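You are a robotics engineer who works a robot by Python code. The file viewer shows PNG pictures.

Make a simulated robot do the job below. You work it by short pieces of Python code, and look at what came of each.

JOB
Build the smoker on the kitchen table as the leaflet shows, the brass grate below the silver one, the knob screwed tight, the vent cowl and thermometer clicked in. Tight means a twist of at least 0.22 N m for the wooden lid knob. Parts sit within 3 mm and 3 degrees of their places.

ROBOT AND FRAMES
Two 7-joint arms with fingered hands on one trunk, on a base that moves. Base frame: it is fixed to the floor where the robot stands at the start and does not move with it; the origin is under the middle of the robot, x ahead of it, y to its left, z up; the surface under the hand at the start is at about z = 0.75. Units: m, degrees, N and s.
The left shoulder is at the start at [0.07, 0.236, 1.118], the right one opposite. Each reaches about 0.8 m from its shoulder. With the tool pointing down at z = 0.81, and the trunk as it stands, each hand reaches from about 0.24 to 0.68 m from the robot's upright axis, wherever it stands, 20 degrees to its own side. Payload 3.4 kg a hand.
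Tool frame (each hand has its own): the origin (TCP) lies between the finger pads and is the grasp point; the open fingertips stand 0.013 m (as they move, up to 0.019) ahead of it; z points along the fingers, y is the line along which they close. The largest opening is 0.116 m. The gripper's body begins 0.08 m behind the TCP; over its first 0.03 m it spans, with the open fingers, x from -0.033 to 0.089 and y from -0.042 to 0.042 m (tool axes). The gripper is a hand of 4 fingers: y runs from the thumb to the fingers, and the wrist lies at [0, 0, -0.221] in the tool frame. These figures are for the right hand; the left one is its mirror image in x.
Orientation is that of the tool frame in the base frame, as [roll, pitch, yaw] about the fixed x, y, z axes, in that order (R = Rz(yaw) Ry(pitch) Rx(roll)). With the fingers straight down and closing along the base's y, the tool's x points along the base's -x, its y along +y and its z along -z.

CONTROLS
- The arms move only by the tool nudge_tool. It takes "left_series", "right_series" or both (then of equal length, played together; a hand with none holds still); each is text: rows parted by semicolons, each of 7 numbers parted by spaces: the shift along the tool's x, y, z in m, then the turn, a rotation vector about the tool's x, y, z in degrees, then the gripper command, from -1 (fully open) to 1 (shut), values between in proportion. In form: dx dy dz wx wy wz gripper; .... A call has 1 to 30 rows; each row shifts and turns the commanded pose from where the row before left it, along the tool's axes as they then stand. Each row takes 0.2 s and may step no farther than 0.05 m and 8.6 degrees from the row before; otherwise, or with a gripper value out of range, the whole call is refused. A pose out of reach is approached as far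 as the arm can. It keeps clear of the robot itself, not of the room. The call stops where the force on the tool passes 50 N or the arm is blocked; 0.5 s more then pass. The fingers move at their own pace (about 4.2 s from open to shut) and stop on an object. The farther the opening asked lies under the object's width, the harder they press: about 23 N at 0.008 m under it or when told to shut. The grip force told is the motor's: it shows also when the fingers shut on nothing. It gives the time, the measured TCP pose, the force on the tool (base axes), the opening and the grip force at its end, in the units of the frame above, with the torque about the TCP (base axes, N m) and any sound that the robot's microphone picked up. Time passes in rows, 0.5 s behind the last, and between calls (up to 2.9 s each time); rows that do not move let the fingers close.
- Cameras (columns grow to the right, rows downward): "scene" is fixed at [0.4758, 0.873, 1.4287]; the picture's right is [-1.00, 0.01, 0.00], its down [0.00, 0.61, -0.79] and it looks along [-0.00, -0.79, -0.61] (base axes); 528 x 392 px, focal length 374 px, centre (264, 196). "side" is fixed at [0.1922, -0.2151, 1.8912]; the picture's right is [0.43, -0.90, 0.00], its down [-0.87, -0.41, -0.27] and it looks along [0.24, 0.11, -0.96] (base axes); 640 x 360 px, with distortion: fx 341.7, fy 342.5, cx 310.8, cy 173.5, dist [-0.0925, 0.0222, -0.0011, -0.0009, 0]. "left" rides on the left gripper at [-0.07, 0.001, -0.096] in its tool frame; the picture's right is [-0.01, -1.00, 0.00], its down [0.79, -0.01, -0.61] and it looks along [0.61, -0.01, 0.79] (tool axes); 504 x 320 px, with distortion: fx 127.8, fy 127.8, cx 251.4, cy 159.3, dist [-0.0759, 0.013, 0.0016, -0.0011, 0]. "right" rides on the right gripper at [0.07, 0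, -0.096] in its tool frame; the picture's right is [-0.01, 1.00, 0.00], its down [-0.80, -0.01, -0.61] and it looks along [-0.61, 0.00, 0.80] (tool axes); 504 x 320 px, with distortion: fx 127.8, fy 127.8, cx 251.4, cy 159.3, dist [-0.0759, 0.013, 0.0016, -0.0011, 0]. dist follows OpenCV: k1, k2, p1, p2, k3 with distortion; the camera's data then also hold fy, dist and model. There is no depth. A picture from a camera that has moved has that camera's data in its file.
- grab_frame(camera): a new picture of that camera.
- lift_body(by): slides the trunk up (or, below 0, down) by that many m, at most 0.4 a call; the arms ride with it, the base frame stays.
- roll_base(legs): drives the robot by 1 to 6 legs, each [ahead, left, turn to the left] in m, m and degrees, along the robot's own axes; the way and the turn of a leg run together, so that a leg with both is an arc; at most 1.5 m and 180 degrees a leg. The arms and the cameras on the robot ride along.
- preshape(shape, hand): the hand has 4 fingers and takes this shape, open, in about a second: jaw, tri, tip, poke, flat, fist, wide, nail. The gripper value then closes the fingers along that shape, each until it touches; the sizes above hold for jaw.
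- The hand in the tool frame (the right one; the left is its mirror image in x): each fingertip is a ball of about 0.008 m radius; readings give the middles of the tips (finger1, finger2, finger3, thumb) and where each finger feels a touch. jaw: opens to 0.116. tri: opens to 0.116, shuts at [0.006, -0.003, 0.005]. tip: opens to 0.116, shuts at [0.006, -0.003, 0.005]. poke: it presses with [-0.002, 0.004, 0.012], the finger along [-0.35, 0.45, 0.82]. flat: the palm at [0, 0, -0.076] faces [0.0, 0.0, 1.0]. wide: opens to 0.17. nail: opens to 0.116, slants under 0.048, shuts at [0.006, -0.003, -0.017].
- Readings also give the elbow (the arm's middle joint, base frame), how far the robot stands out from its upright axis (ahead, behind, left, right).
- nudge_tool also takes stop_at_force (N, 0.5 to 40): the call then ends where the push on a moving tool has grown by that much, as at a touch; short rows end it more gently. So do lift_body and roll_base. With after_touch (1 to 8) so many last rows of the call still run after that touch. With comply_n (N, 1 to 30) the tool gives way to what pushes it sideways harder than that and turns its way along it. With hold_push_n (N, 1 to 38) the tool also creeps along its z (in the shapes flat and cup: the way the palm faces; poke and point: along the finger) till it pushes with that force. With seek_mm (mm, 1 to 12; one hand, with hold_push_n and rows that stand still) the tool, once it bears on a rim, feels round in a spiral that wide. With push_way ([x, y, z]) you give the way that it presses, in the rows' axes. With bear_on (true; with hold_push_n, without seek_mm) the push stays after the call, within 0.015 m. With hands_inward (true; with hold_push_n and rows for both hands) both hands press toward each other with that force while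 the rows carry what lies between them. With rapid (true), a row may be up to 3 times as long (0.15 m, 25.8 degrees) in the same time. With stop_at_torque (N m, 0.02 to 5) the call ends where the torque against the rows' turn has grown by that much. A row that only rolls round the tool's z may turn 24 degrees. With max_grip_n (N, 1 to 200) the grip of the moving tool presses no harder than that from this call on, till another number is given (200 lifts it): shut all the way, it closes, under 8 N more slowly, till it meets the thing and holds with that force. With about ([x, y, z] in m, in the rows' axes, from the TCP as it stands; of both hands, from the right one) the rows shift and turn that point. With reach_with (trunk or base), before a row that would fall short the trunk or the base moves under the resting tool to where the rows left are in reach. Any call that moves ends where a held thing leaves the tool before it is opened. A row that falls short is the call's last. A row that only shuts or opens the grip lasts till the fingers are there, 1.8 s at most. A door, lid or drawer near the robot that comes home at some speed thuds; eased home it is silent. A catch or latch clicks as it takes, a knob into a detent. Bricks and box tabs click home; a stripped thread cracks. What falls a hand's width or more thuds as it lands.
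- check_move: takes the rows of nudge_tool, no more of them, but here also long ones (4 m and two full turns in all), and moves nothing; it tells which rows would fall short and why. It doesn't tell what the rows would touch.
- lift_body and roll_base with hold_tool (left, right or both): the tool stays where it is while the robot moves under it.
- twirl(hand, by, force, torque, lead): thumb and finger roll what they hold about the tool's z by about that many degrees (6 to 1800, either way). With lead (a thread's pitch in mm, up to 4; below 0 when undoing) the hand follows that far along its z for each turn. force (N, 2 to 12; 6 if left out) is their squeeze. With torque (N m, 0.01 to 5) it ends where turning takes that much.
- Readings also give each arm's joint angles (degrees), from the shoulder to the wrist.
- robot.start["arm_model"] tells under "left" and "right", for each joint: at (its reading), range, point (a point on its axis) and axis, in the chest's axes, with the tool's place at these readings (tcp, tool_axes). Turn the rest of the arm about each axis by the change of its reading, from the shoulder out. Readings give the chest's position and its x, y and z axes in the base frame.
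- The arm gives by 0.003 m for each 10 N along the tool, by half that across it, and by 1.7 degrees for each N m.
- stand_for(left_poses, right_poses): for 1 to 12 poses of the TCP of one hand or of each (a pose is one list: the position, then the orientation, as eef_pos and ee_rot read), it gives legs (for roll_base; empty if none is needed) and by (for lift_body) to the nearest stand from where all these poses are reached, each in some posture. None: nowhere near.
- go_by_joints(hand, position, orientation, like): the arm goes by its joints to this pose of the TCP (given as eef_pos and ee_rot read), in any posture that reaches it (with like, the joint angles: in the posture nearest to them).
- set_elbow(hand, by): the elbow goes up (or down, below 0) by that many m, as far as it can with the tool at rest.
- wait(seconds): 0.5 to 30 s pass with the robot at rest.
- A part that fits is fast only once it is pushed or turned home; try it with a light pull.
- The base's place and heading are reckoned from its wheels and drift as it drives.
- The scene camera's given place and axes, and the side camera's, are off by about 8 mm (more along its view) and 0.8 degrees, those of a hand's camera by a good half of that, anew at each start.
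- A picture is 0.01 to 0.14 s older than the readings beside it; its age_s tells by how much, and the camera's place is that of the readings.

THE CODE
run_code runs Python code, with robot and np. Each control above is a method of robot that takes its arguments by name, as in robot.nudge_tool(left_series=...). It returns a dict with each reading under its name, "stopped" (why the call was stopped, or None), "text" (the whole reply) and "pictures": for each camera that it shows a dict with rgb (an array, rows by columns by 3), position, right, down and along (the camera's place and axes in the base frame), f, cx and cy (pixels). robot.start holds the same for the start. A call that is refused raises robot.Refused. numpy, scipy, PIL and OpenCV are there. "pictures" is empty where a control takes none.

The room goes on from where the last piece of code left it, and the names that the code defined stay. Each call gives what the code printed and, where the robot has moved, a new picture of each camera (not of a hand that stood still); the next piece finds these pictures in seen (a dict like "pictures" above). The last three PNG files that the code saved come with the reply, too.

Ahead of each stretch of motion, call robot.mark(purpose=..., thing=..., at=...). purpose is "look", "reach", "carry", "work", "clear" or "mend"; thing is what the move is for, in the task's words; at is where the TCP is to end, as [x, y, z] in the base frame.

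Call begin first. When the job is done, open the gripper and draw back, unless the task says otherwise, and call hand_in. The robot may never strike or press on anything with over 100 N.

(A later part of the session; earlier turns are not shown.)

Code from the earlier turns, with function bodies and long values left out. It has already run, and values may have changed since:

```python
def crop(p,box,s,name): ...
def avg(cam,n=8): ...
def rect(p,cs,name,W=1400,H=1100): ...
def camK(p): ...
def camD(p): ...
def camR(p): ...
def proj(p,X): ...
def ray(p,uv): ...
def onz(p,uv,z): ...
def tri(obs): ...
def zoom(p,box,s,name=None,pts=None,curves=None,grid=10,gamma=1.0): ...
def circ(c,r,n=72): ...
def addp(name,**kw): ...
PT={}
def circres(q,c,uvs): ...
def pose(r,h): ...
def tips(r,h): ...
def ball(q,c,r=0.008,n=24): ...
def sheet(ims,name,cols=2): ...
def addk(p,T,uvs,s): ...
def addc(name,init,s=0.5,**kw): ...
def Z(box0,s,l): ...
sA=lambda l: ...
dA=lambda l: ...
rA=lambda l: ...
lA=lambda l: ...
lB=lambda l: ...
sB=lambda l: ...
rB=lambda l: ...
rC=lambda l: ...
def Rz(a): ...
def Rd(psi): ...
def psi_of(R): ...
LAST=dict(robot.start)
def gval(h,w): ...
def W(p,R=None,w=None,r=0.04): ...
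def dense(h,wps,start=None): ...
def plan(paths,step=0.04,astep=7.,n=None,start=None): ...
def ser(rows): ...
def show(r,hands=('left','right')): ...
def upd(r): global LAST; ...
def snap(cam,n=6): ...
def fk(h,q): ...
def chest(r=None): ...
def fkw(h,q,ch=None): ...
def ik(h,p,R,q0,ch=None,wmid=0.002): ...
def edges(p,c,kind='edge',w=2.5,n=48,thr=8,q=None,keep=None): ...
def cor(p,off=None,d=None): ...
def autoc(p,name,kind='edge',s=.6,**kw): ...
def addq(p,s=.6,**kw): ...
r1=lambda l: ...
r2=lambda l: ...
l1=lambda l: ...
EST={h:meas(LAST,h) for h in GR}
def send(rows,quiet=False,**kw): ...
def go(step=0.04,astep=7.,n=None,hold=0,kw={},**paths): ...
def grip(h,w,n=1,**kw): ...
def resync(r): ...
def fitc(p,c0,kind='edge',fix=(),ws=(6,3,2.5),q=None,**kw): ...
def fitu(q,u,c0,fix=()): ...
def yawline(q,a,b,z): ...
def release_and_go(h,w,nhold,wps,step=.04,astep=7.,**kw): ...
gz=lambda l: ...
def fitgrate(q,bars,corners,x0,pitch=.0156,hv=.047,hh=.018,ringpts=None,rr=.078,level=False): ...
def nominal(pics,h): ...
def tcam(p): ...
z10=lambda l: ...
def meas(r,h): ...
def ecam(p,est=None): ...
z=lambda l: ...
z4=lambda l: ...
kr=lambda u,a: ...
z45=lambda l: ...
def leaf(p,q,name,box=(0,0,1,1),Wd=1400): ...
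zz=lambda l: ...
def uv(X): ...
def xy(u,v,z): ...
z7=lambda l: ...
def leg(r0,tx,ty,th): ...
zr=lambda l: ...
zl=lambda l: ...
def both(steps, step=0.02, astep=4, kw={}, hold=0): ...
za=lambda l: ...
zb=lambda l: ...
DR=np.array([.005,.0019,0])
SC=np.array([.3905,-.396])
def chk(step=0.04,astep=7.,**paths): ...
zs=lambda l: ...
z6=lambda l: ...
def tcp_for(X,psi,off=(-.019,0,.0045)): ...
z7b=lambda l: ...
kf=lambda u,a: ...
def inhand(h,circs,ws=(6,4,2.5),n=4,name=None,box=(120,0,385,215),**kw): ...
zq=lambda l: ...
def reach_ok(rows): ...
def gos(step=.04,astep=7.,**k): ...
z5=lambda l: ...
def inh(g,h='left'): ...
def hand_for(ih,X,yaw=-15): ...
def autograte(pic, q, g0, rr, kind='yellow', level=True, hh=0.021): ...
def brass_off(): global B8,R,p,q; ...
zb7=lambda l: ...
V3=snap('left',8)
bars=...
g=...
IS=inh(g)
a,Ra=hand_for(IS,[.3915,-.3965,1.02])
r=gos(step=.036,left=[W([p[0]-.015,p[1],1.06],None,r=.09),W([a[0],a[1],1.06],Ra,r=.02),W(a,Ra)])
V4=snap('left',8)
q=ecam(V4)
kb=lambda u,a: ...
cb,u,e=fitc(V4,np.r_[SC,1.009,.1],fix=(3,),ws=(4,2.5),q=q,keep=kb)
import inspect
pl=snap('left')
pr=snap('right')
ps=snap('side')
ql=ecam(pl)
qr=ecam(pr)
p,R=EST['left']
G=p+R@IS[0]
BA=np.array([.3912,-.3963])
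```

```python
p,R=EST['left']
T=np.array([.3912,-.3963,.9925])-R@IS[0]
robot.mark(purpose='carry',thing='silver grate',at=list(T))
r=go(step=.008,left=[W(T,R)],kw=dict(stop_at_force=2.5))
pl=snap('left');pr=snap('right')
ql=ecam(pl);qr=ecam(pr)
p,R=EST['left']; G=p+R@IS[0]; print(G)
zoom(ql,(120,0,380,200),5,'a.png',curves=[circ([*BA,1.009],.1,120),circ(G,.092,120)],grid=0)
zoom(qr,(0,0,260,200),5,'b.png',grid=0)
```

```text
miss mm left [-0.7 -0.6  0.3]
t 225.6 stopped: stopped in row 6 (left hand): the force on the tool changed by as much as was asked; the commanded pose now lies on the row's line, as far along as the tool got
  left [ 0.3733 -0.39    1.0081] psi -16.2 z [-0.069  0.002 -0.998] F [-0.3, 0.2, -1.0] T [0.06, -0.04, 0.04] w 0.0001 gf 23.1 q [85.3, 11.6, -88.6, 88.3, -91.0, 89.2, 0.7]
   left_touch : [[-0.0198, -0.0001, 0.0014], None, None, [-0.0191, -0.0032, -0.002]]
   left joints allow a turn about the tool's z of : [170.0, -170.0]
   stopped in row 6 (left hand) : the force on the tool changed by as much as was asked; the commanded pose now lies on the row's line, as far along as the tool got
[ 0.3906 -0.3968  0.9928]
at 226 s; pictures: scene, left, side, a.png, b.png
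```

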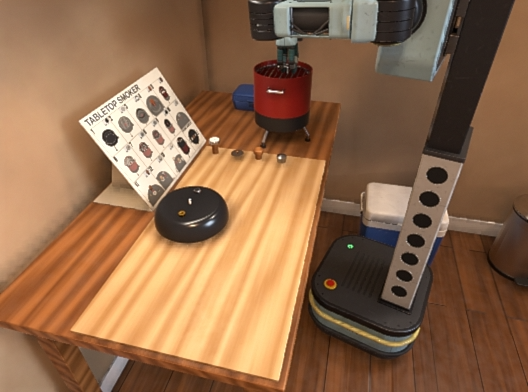

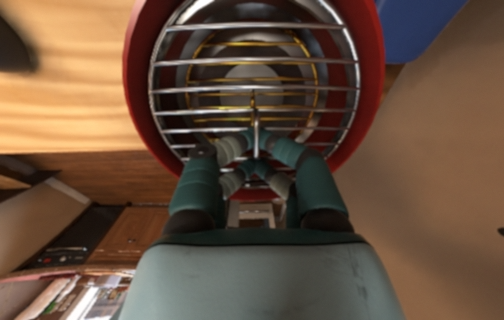

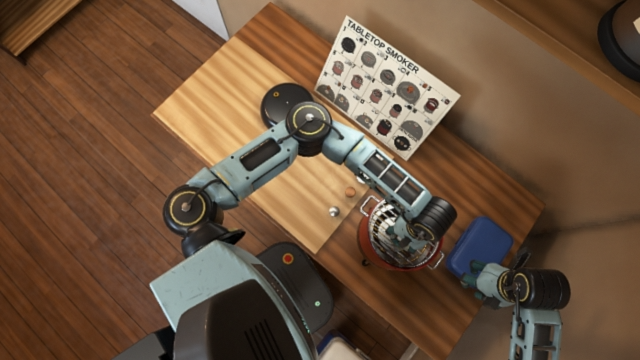

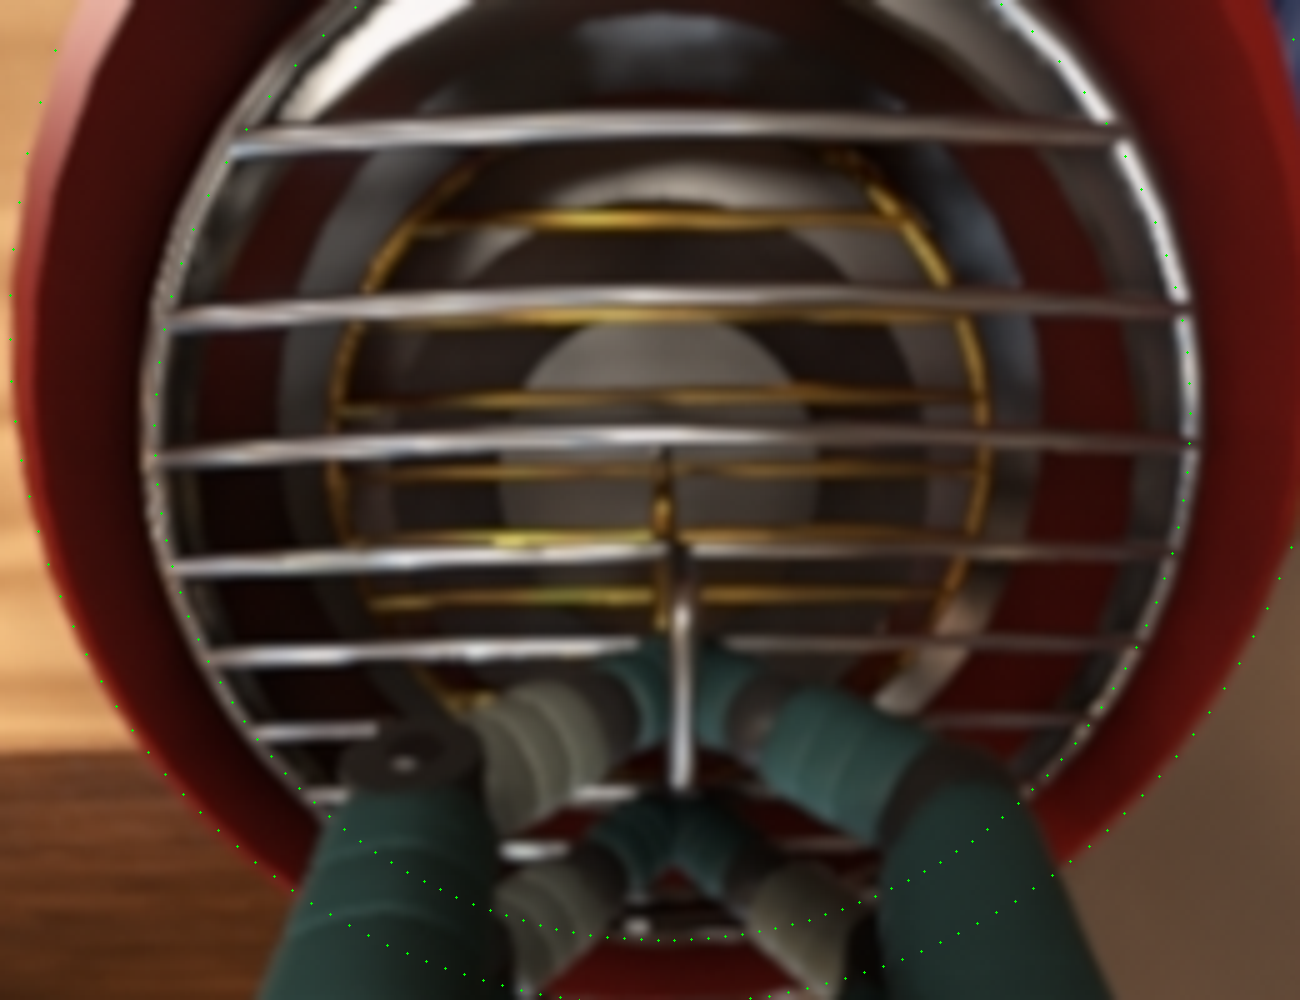

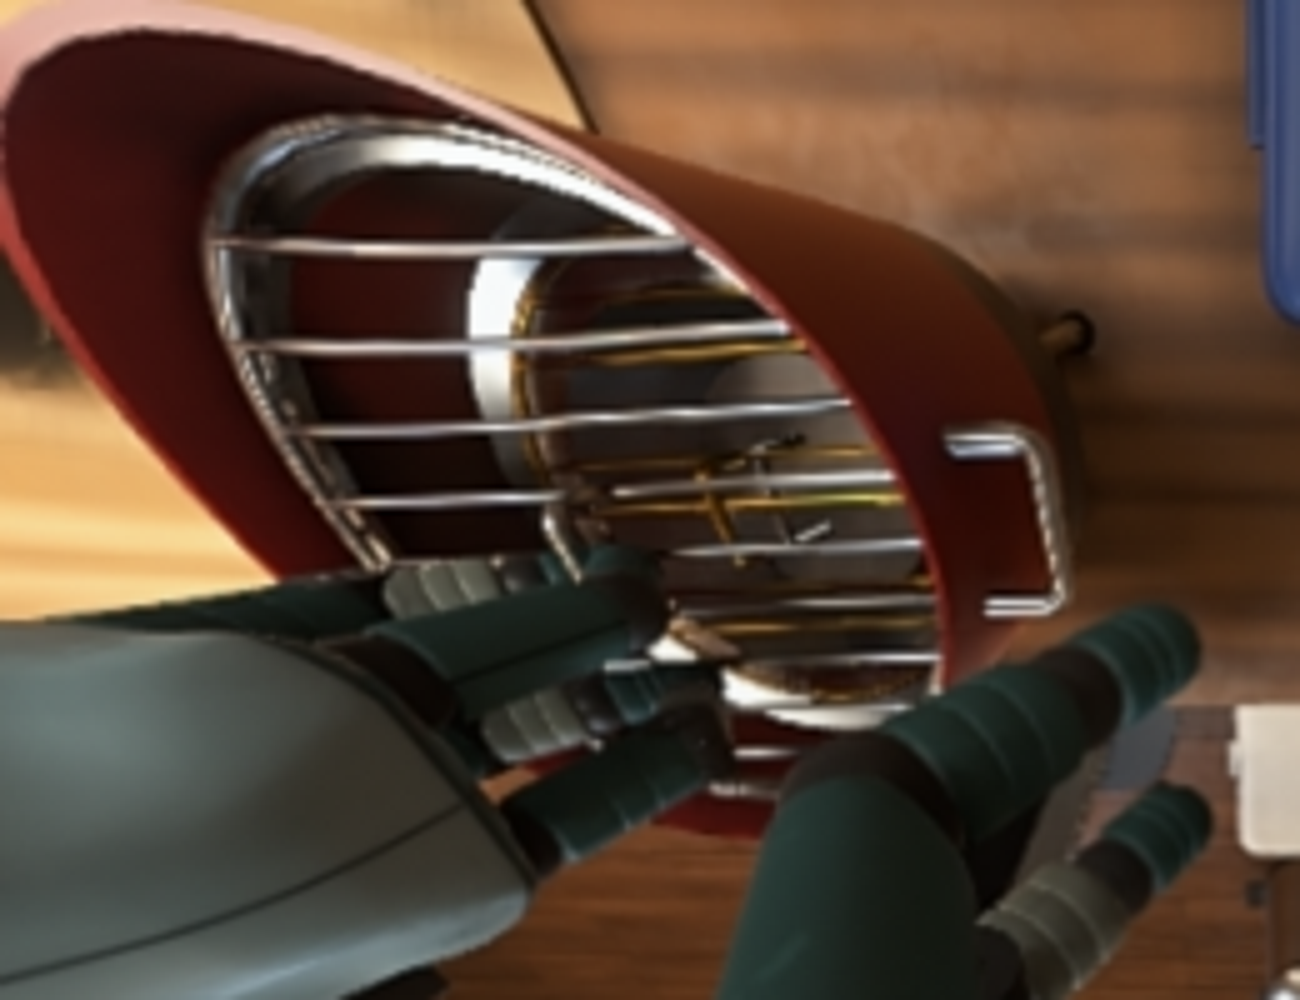

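```python
c,u,m=fitc(pl,[*BA,1.009,.1],fix=(2,),q=ql,ws=(3,2,1.5)); print('rim',c,m,len(u))
c2,u2,m=fitc(pl,[*BA,1.009,.1],fix=(3,),q=ql,ws=(3,2,1.5)); print('rim',c2,m)
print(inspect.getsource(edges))
g,u3,m=fitc(pl,[*G,.092],kind='ridge',fix=(3,),q=ql,ws=(2.5,2,1.5)); print('grate',g,m)
zoom(ql,(110,0,400,215),4.5,'a.png',curves=[circ(c[:3],c[3],120),circ(g[:3],g[3],120)],grid=0,gamma=.7)
r=robot.wait(seconds=.6); print(r['left_ft_force'])
```

```text
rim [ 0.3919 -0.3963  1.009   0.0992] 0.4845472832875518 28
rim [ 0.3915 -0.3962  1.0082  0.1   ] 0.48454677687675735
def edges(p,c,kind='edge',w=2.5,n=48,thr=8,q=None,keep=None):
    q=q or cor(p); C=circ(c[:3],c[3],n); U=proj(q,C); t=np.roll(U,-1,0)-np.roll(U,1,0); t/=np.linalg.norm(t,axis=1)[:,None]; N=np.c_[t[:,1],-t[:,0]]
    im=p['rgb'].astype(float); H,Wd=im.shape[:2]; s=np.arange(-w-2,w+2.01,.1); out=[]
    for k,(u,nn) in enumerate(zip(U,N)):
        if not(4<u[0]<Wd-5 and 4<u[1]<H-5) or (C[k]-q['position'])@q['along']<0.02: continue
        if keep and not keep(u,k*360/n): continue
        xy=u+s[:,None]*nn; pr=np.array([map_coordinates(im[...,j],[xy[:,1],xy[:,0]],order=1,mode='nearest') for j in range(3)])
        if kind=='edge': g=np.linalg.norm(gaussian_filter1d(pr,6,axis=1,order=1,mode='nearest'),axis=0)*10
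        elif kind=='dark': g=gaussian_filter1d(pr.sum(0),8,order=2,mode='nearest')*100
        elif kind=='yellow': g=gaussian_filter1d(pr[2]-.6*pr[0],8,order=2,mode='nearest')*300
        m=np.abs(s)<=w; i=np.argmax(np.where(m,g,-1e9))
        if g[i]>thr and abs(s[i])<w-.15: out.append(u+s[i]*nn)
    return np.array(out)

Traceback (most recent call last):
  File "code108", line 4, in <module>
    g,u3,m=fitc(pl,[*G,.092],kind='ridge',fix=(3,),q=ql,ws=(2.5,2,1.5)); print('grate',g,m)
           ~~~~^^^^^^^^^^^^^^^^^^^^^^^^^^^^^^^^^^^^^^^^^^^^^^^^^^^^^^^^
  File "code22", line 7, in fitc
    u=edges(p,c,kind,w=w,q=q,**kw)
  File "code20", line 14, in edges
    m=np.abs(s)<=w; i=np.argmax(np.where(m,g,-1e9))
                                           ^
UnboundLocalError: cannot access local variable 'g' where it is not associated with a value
at 226 s; pictures: none, as the robot has not moved
```

```python
rp=z5([(155,400),(160,320),(232,145),(345,5),(1008,5),(1122,145),(1183,300),(1190,440),(1172,550),(1135,645),(1085,720),(168,570),(205,660),(250,735)])
bars={4:z5([(300,142),(660,122),(1050,135)]),3:z5([(220,319),(660,296),(1120,305)]),2:z5([(220,456),(560,437),(1120,442)]),1:z5([(220,566),(560,554),(1100,549)]),0:z5([(260,657),(560,648),(1080,643)]),-1:z5([(300,732),(1020,719)])}
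x=fitgrate(ql,bars,{},np.r_[G,0,0,-15],pitch=.0184,hh=.0215,ringpts=rp,rr=.092)
print(LAST['left_ft_force'])
print({k:v for k,v in LAST.items() if 'left' in k and 'joint' not in k})
```

```text
grate [  0.3907  -0.3968   0.9925   0.3041  -0.8058 -14.9155   0.0215] rms 0.42
[-0.3, 0.2, -1.0]
{'left_eef_pos': [0.3733, -0.39, 1.0081], 'left_ee_rot': [-179.0, -3.8, 163.8], 'left_ft_force': [-0.3, 0.2, -1.0], 'left_ft_torque': [0.06, -0.04, 0.04], 'left_grip_width': 0.0001, 'left_finger_force': 23.1, 'left_shape': 'jaw', 'left_fingertips': [[-0.0189, -0.0001, 0.0025], [0.0184, 0.0038, 0.004], [0.0186, -0.0059, 0.0035], [-0.0193, -0.0028, 0.0023]], 'left_touch': [[-0.0198, -0.0001, 0.0014], None, None, [-0.0191, -0.0032, -0.002]], 'left_elbow': [0.4432, -0.0905, 1.2307], 'trunk travel left (down, up)': [-0.759, 0.181], 'stopped in row 6 (left hand)': "the force on the tool changed by as much as was asked; the commanded pose now lies on the row's line, as far along as the tool got"}
at 226 s; pictures: none, as the robot has not moved
```

```python
p,R=EST['left']
robot.mark(purpose='clear',thing='silver grate',at=list(p+[.001,.0005,.045]))
g=gval('left',.026)
rows=[np.r_[R.T@np.array(d),0,0,0,g] for d in ([.0008,.0004,.0005],[0,0,.0008],[0,0,.0008],[0,0,.0008],[0,0,.0005],[0,0,.0005],[0,0,.001])]
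r=send({'left':np.array(rows)})
print(r['left_touch'],r['left_fingertips'])
if r['left_grip_width']>.02 and not r['stopped']:
    p,R=EST['left']; r=go(step=.015,left=[W(p+[0,0,.04],-15)])
pl=snap('left');pr=snap('right'); ql=ecam(pl);qr=ecam(pr)
zoom(ql,(120,0,380,200),5,'a.png',grid=0)
zoom(qr,(0,0,260,200),5,'b.png',grid=0)
```

```text
miss mm left [-0.2 -1.   1.1]
t 227.4 stopped: None
  left [ 0.374  -0.3908  1.0138] psi -16.4 z [-0.072  0.003 -0.997] F [-0.4, 0.1, 0.1] T [0.0, 0.02, 0.0] w 0.0266 gf 0.0 q [85.7, 11.7, -88.2, 88.3, -90.5, 89.6, 0.6]
   left joints allow a turn about the tool's z of : [170.0, -170.0]
Traceback (most recent call last):
  File "code110", line 6, in <module>
    print(r['left_touch'],r['left_fingertips'])
          ~^^^^^^^^^^^^^^
KeyError: 'left_touch'
at 227 s; pictures: scene, left, side
```

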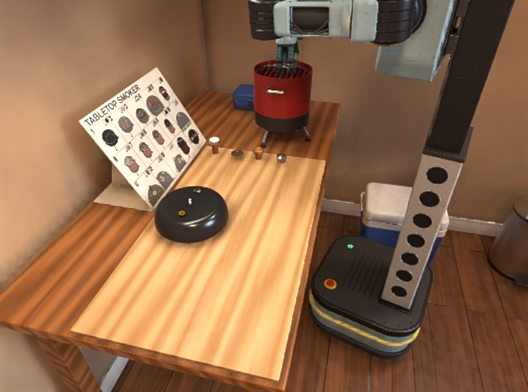

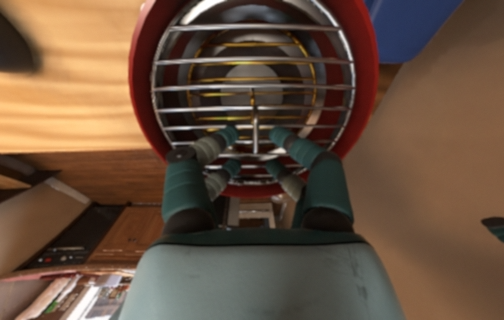

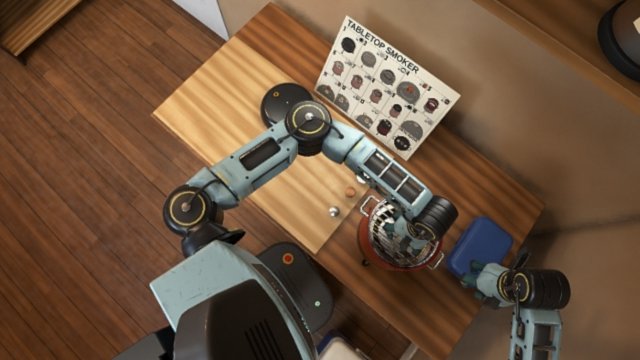

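```python
pl=snap('left');pr=snap('right'); ql=ecam(pl);qr=ecam(pr)
c,u,m=fitc(pl,[*BA,1.009,.1],fix=(2,),q=ql,ws=(3,2,1.5)); print('rim',c,m,len(u))
zoom(ql,(120,0,380,200),5,'a.png',grid=0,curves=[circ(c[:3],c[3],120),circ([*c[:2],.992],.092,120)])
pc=snap('scene',10); qc=cor(pc)
zoom(qc,(145,175,240,250),12,'b.png',grid=0,gamma=.7)
zoom(qc,(200,125,300,175),13,'c.png',grid=0,gamma=.9)
```

```text
rim [ 0.3915 -0.3958  1.009   0.1   ] 0.23674321274218096 26
at 227 s; pictures: a.png, b.png, c.png
```

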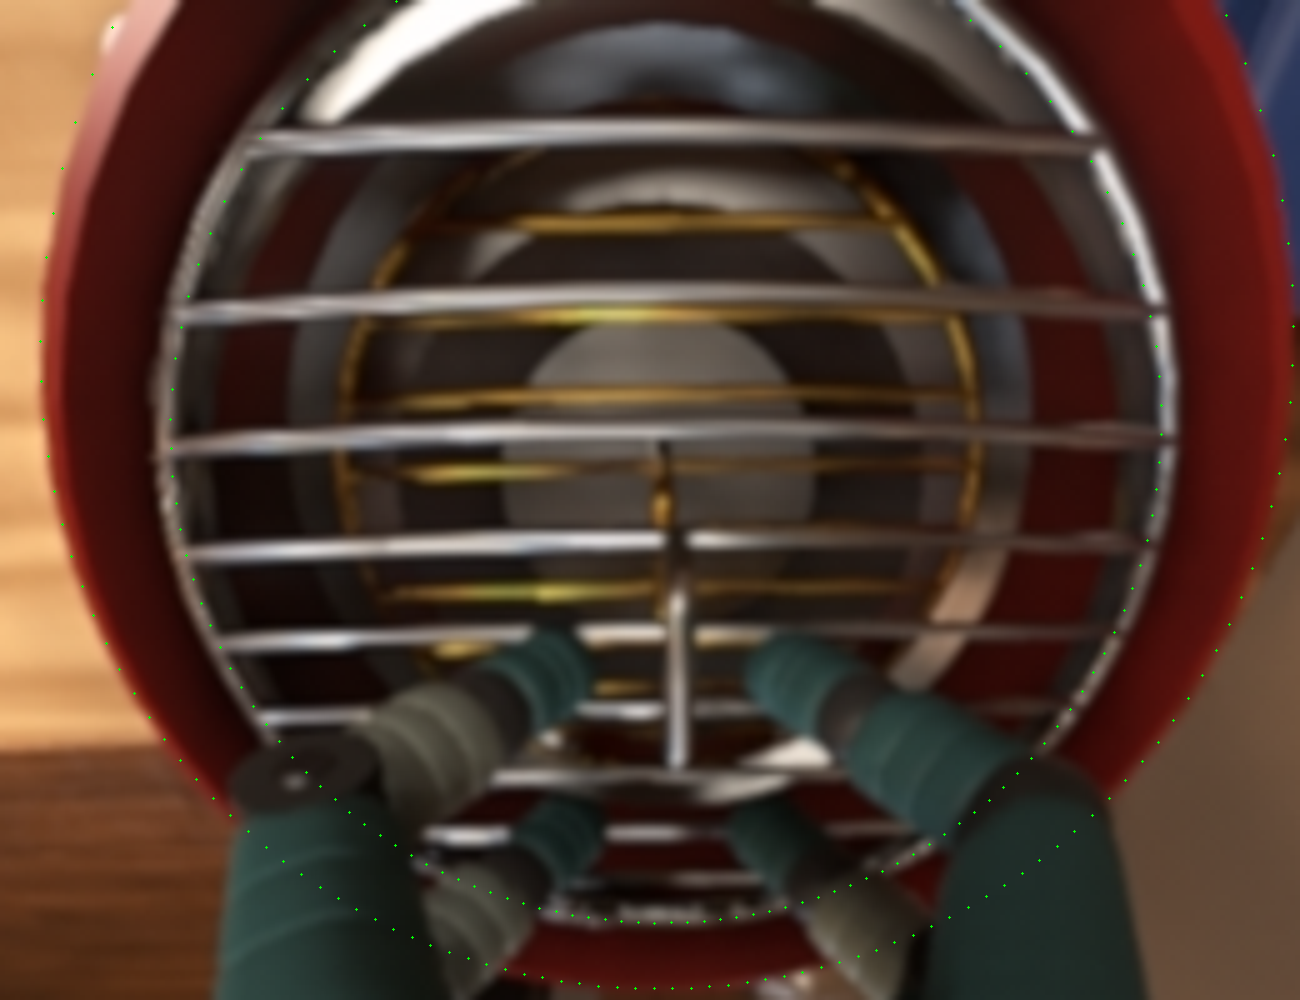

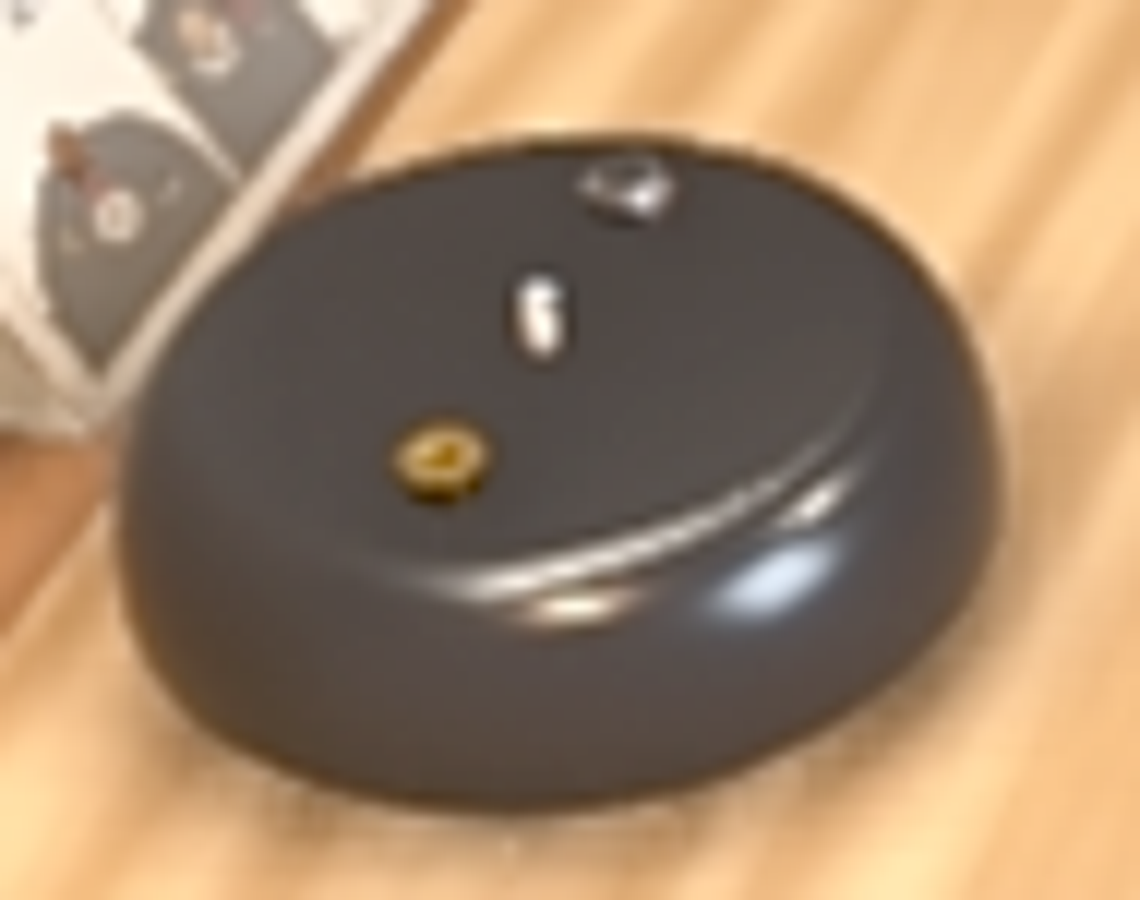

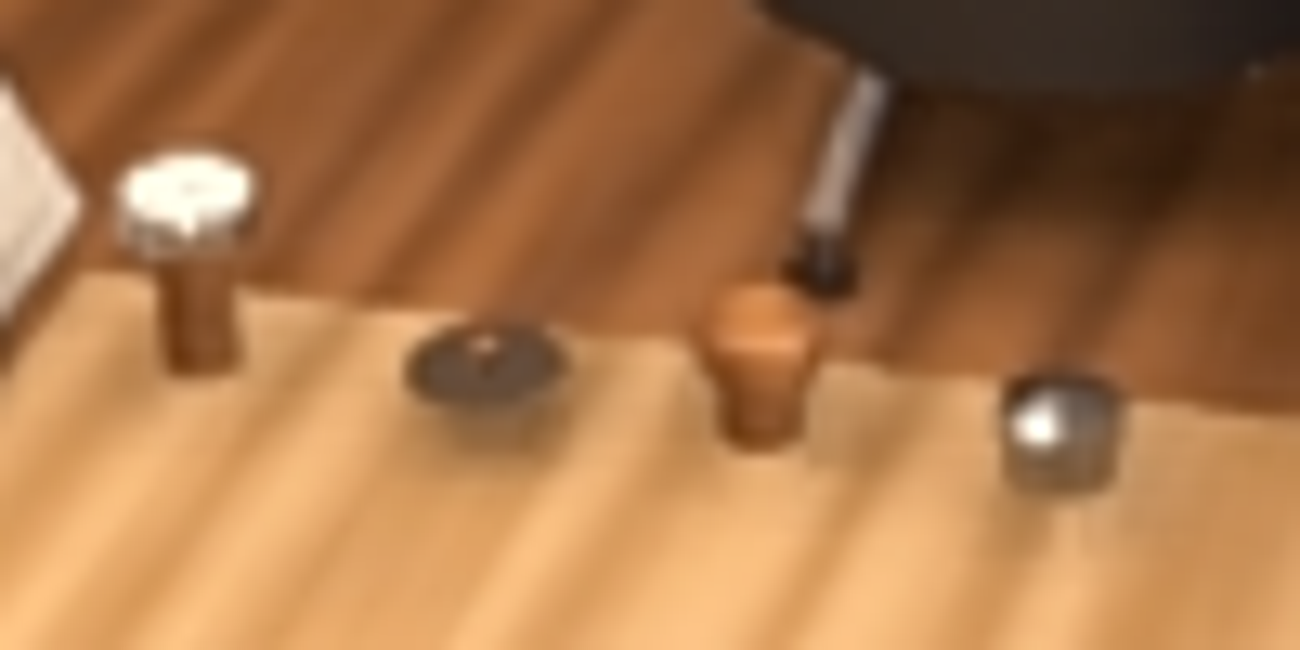

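```python
rp=z5([(166,400),(174,315),(243,150),(368,5),(968,5),(1097,148),(1160,305),(1169,435),(1154,540),(1120,630),(1070,708),(182,556),(216,645),(260,720),(660,915)])
bars={4:z5([(300,146),(660,130),(1040,143)]),3:z5([(230,313),(660,295),(1110,305)]),2:z5([(220,446),(560,431),(1110,436)]),1:z5([(240,553),(560,541),(1100,541)]),0:z5([(270,642),(480,636),(1060,632)]),-1:z5([(310,716),(620,710),(1010,707)]),-2:z5([(540,778),(820,775)]),-3:z5([(460,838),(660,833)])}
x=fitgrate(ql,bars,{},np.r_[G,0,0,-15],pitch=.0184,hh=.0215,ringpts=rp,rr=.092)
x=fitgrate(ql,bars,{},np.r_[G,0,0,-15],pitch=.0184,hh=.0215,ringpts=rp,rr=.092,level=True)
print(c)
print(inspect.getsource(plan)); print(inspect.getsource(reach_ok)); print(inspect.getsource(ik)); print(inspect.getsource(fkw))
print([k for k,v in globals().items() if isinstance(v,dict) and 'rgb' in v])
```

```text
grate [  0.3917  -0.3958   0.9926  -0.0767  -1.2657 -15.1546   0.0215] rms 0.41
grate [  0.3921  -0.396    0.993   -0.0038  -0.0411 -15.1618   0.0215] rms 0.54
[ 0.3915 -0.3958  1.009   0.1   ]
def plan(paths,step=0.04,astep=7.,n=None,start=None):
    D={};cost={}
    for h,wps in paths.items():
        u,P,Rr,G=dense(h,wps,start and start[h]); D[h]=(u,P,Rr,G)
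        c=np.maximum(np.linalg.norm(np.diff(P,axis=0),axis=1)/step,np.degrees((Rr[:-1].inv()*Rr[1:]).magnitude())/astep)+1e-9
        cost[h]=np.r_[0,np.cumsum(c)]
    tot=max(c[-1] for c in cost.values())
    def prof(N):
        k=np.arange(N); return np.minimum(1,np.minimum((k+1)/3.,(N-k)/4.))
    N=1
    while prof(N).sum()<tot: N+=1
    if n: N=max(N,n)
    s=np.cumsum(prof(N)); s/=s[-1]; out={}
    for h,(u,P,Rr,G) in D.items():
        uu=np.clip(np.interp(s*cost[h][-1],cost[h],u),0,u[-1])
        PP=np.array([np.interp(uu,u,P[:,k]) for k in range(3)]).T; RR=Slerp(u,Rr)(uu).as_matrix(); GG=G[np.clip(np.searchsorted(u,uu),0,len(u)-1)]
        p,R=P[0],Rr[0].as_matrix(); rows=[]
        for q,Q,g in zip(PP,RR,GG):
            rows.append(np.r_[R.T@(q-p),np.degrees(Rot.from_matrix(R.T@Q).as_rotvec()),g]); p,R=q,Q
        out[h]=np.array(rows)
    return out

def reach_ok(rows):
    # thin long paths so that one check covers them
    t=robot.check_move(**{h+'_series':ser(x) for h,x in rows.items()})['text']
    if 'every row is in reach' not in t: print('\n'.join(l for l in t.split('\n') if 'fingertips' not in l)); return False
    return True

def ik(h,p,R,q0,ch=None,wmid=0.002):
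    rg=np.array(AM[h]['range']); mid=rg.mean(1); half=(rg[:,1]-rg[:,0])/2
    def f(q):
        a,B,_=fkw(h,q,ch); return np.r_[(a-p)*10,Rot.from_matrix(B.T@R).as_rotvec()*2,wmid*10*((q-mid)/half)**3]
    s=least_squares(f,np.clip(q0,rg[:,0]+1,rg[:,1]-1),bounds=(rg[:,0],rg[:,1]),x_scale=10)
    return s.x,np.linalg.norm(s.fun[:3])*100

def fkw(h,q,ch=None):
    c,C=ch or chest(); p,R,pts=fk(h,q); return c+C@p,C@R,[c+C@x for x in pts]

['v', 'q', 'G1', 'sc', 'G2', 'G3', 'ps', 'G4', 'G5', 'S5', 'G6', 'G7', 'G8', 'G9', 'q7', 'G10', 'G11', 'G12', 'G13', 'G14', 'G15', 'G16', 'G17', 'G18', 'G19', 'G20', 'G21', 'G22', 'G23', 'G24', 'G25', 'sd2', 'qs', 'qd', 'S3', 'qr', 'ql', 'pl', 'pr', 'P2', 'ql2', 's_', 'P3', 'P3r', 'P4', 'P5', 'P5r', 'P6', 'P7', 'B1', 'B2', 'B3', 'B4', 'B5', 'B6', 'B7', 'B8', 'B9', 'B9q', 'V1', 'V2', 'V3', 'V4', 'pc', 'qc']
at 227 s; pictures: none, as the robot has not moved
```

```python
ST=np.array([.6575,.0835,.8225])+np.r_[DR[:2],0]
T=tcp_for(ST,-15); T[2]=.87
p,R=EST['left']
robot.mark(purpose='reach',thing='lid',at=list(tcp_for(ST,-15)))
r=gos(left=[W(p+[0,0,.06],-15,.026,r=.025),W(xy(.50,-.08,1.06),-15,r=.08),W(T+[-.005,-.03,.07],-15,r=.06),W(T,-15)])
L1=snap('left'); q1=ecam(L1)
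zoom(q1,(120,0,380,200),5,'a.png',grid=0,pts=[PT['stud']+np.r_[DR[:2],0],PT['vent']+np.r_[DR[:2],0],PT['grom']+np.r_[DR[:2],0]])
```

```text
miss mm left [ 1.1  1.1 -0.2]
t 232.7 stopped: None
  left [0.6445 0.0918 0.8694] psi -14.8 z [-0.004 -0.002 -1.   ] F [0.5, 0.6, 0.7] T [0.0, 0.02, -0.03] w 0.0266 gf 0.0 q [71.0, 78.9, -96.5, 80.4, -89.2, 64.7, -72.9]
   left joints allow a turn about the tool's z of : [100.0, -240.0]
at 233 s; pictures: scene, left, side, a.png
```

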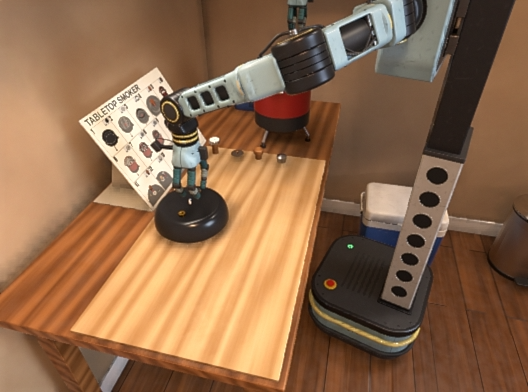

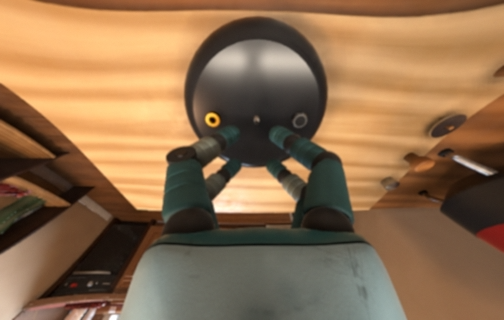

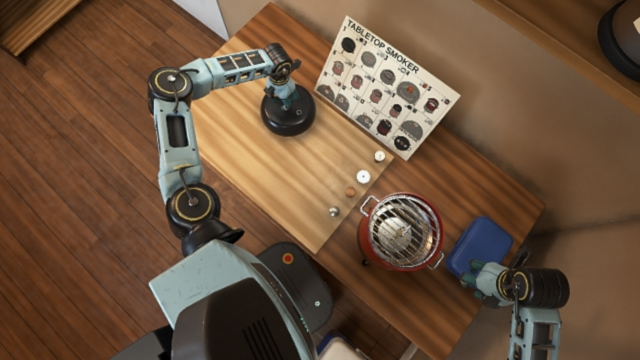

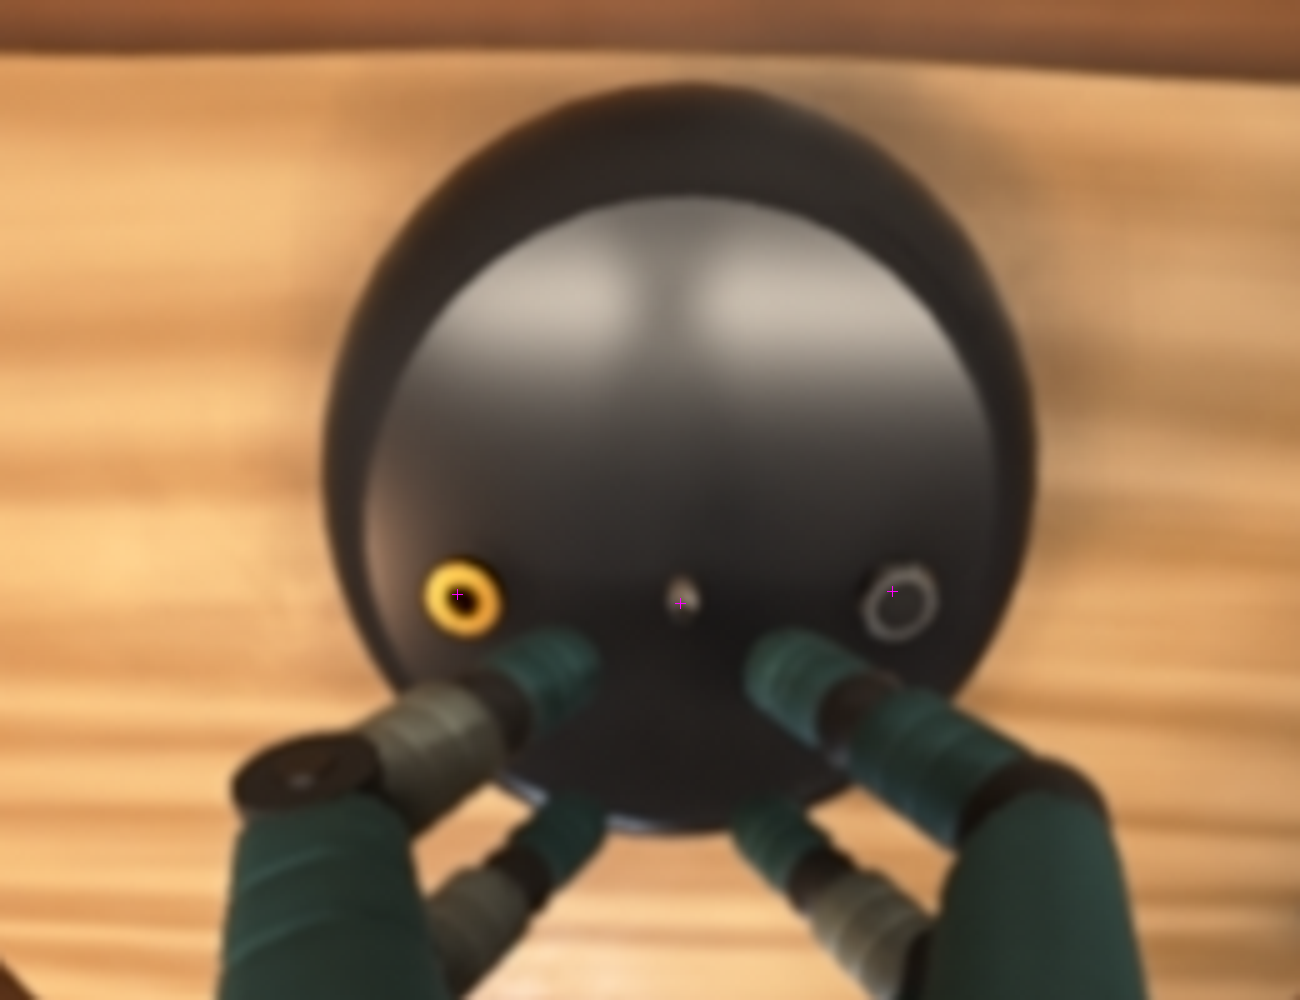

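```python
SD=snap('side',12); SCN=snap('scene',12); RG=snap('right',8)
qsd=cor(SD); qsc=cor(SCN)
zoom(qsd,(320,140,400,230),12,'a.png',grid=0)
zoom(q1,(370,95,504,215),9,'b.png',grid=0,gamma=.8)
zoom(q1,(195,95,315,145),11,'c.png',grid=0,gamma=.6)
```

```text
at 233 s; pictures: a.png, b.png, c.png
```

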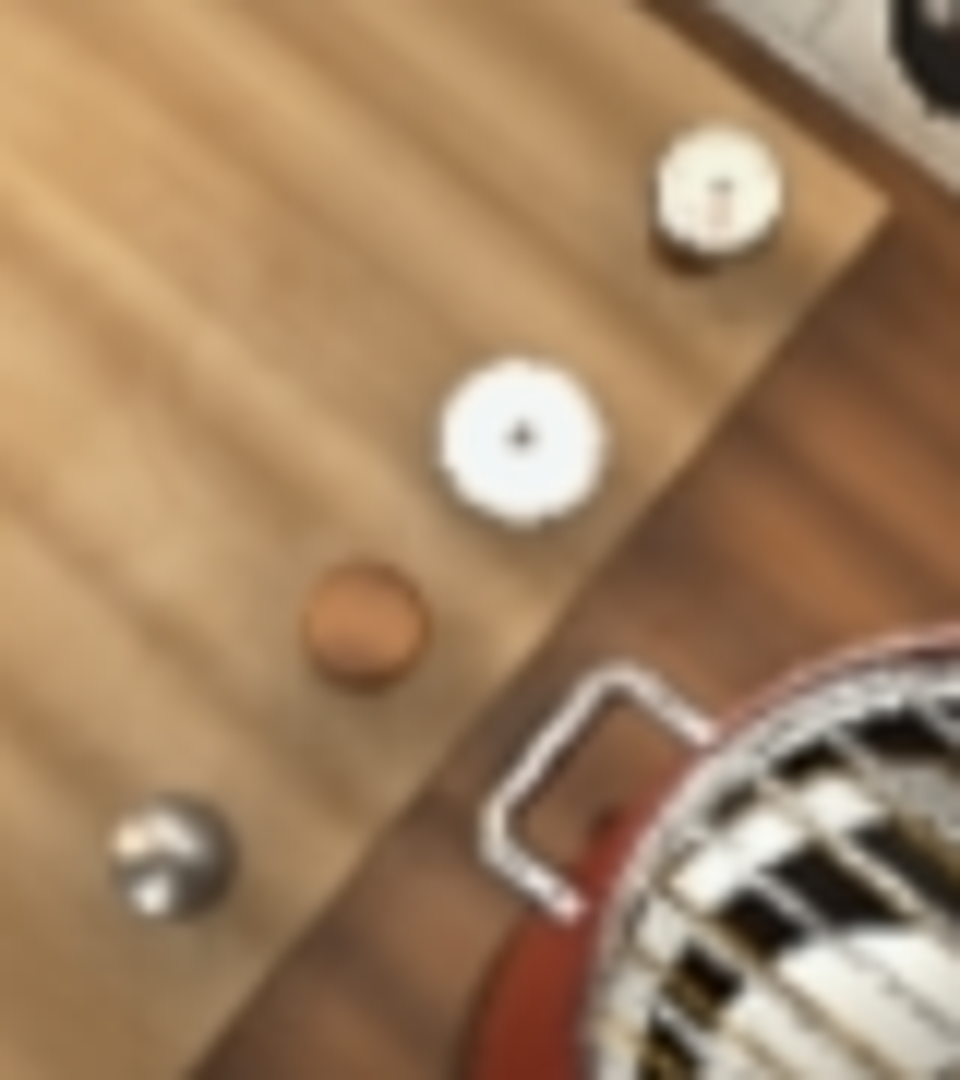

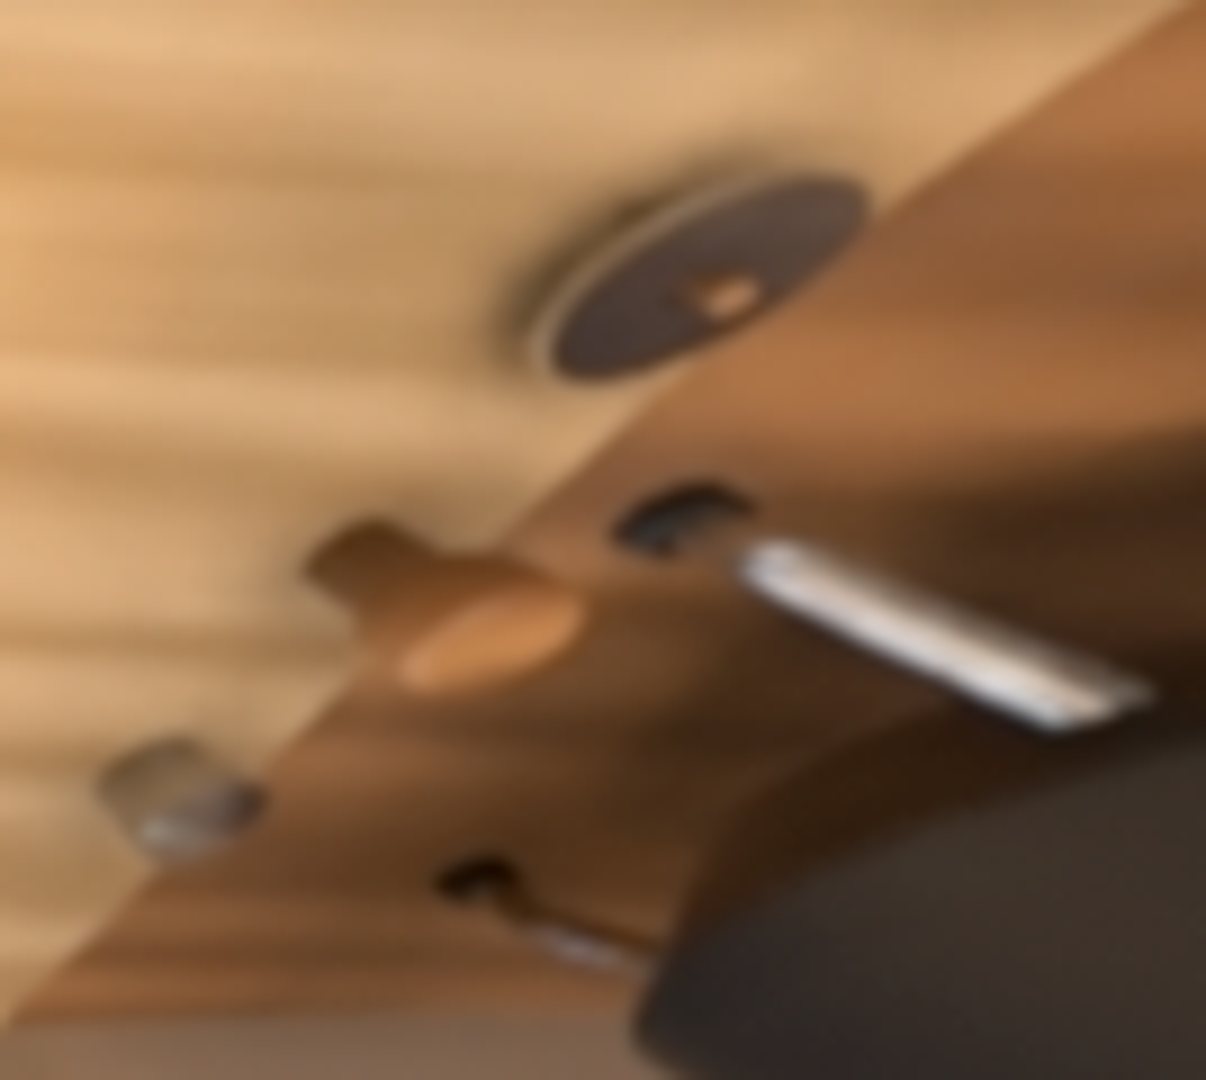

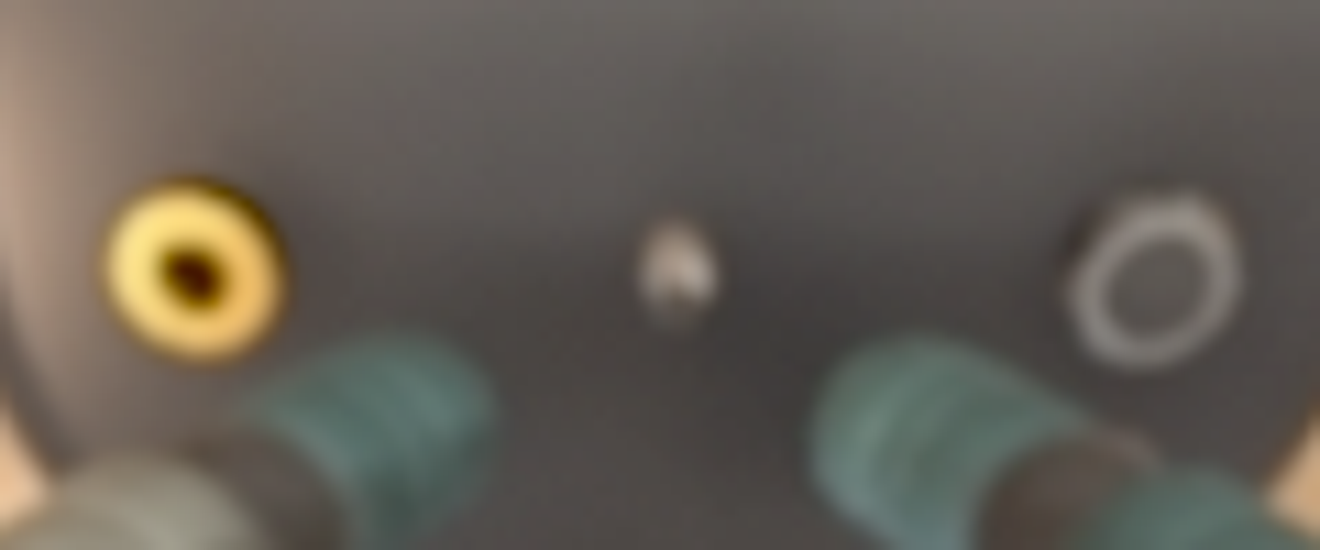

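```python
zz=lambda pts:Z((195,95),11,pts)
g_=zz([(192,274)]); v_=zz([(1155,283)]); sb=zz([(680,258)]); stp=zz([(678,298)])
for z in(.815,.82,.825):
    a=onz(q1,g_,z);b=onz(q1,v_,z); a=np.ravel(a);b=np.ravel(b); print(z,a,b,(a+b)/2,np.linalg.norm(a-b),np.degrees(np.arctan2(*(a-b)[[1,0]]))-90)
for z in(.81,.815,.82): print('base',z,onz(q1,sb,z))
for z in(.825,.83,.835): print('top',z,onz(q1,stp,z))
top=z5([(690,194),(560,220),(450,303),(385,420),(366,520),(385,640),(820,228),(930,315),(985,425),(999,500)])
for z in(.81,.815,.82): fitu(q1,top,[.662,.085,z,.077],fix=(2,))
# side camera view of lid
zoom(qsd,(255,75,325,145),14,'a.png',grid=0,gamma=.7)
zoom(qsc,(145,165,240,250),12,'b.png',grid=0,gamma=.7)
print(EST['left'][0]+EST['left'][1]@[-.019,0,0])
```

```text
0.815 [0.6709 0.1368 0.815 ] [0.6428 0.0307 0.815 ] [0.6568 0.0838 0.815 ] 0.1097984790217507 -14.79341471732485
0.82 [0.6722 0.1349 0.82  ] [0.6451 0.0321 0.82  ] [0.6587 0.0835 0.82  ] 0.10625773483724338 -14.79341471732485
0.825 [0.6736 0.1329 0.825 ] [0.6474 0.0336 0.825 ] [0.6605 0.0832 0.825 ] 0.10271699065273608 -14.793414717324893
base 0.81 [[0.6568 0.0831 0.81  ]]
base 0.815 [[0.6586 0.0829 0.815 ]]
base 0.82 [[0.6603 0.0827 0.82  ]]
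top 0.825 [[0.6579 0.0836 0.825 ]]
top 0.83 [[0.6598 0.0833 0.83  ]]
top 0.835 [[0.6617 0.083  0.835 ]]
  fit [0.6562 0.0839 0.81   0.0793] rms px 0.44
  fit [0.658  0.0836 0.815  0.0768] rms px 0.44
  fit [0.6598 0.0834 0.82   0.0744] rms px 0.44
[0.6629 0.0859 0.8699]
at 233 s; pictures: a.png, b.png
```

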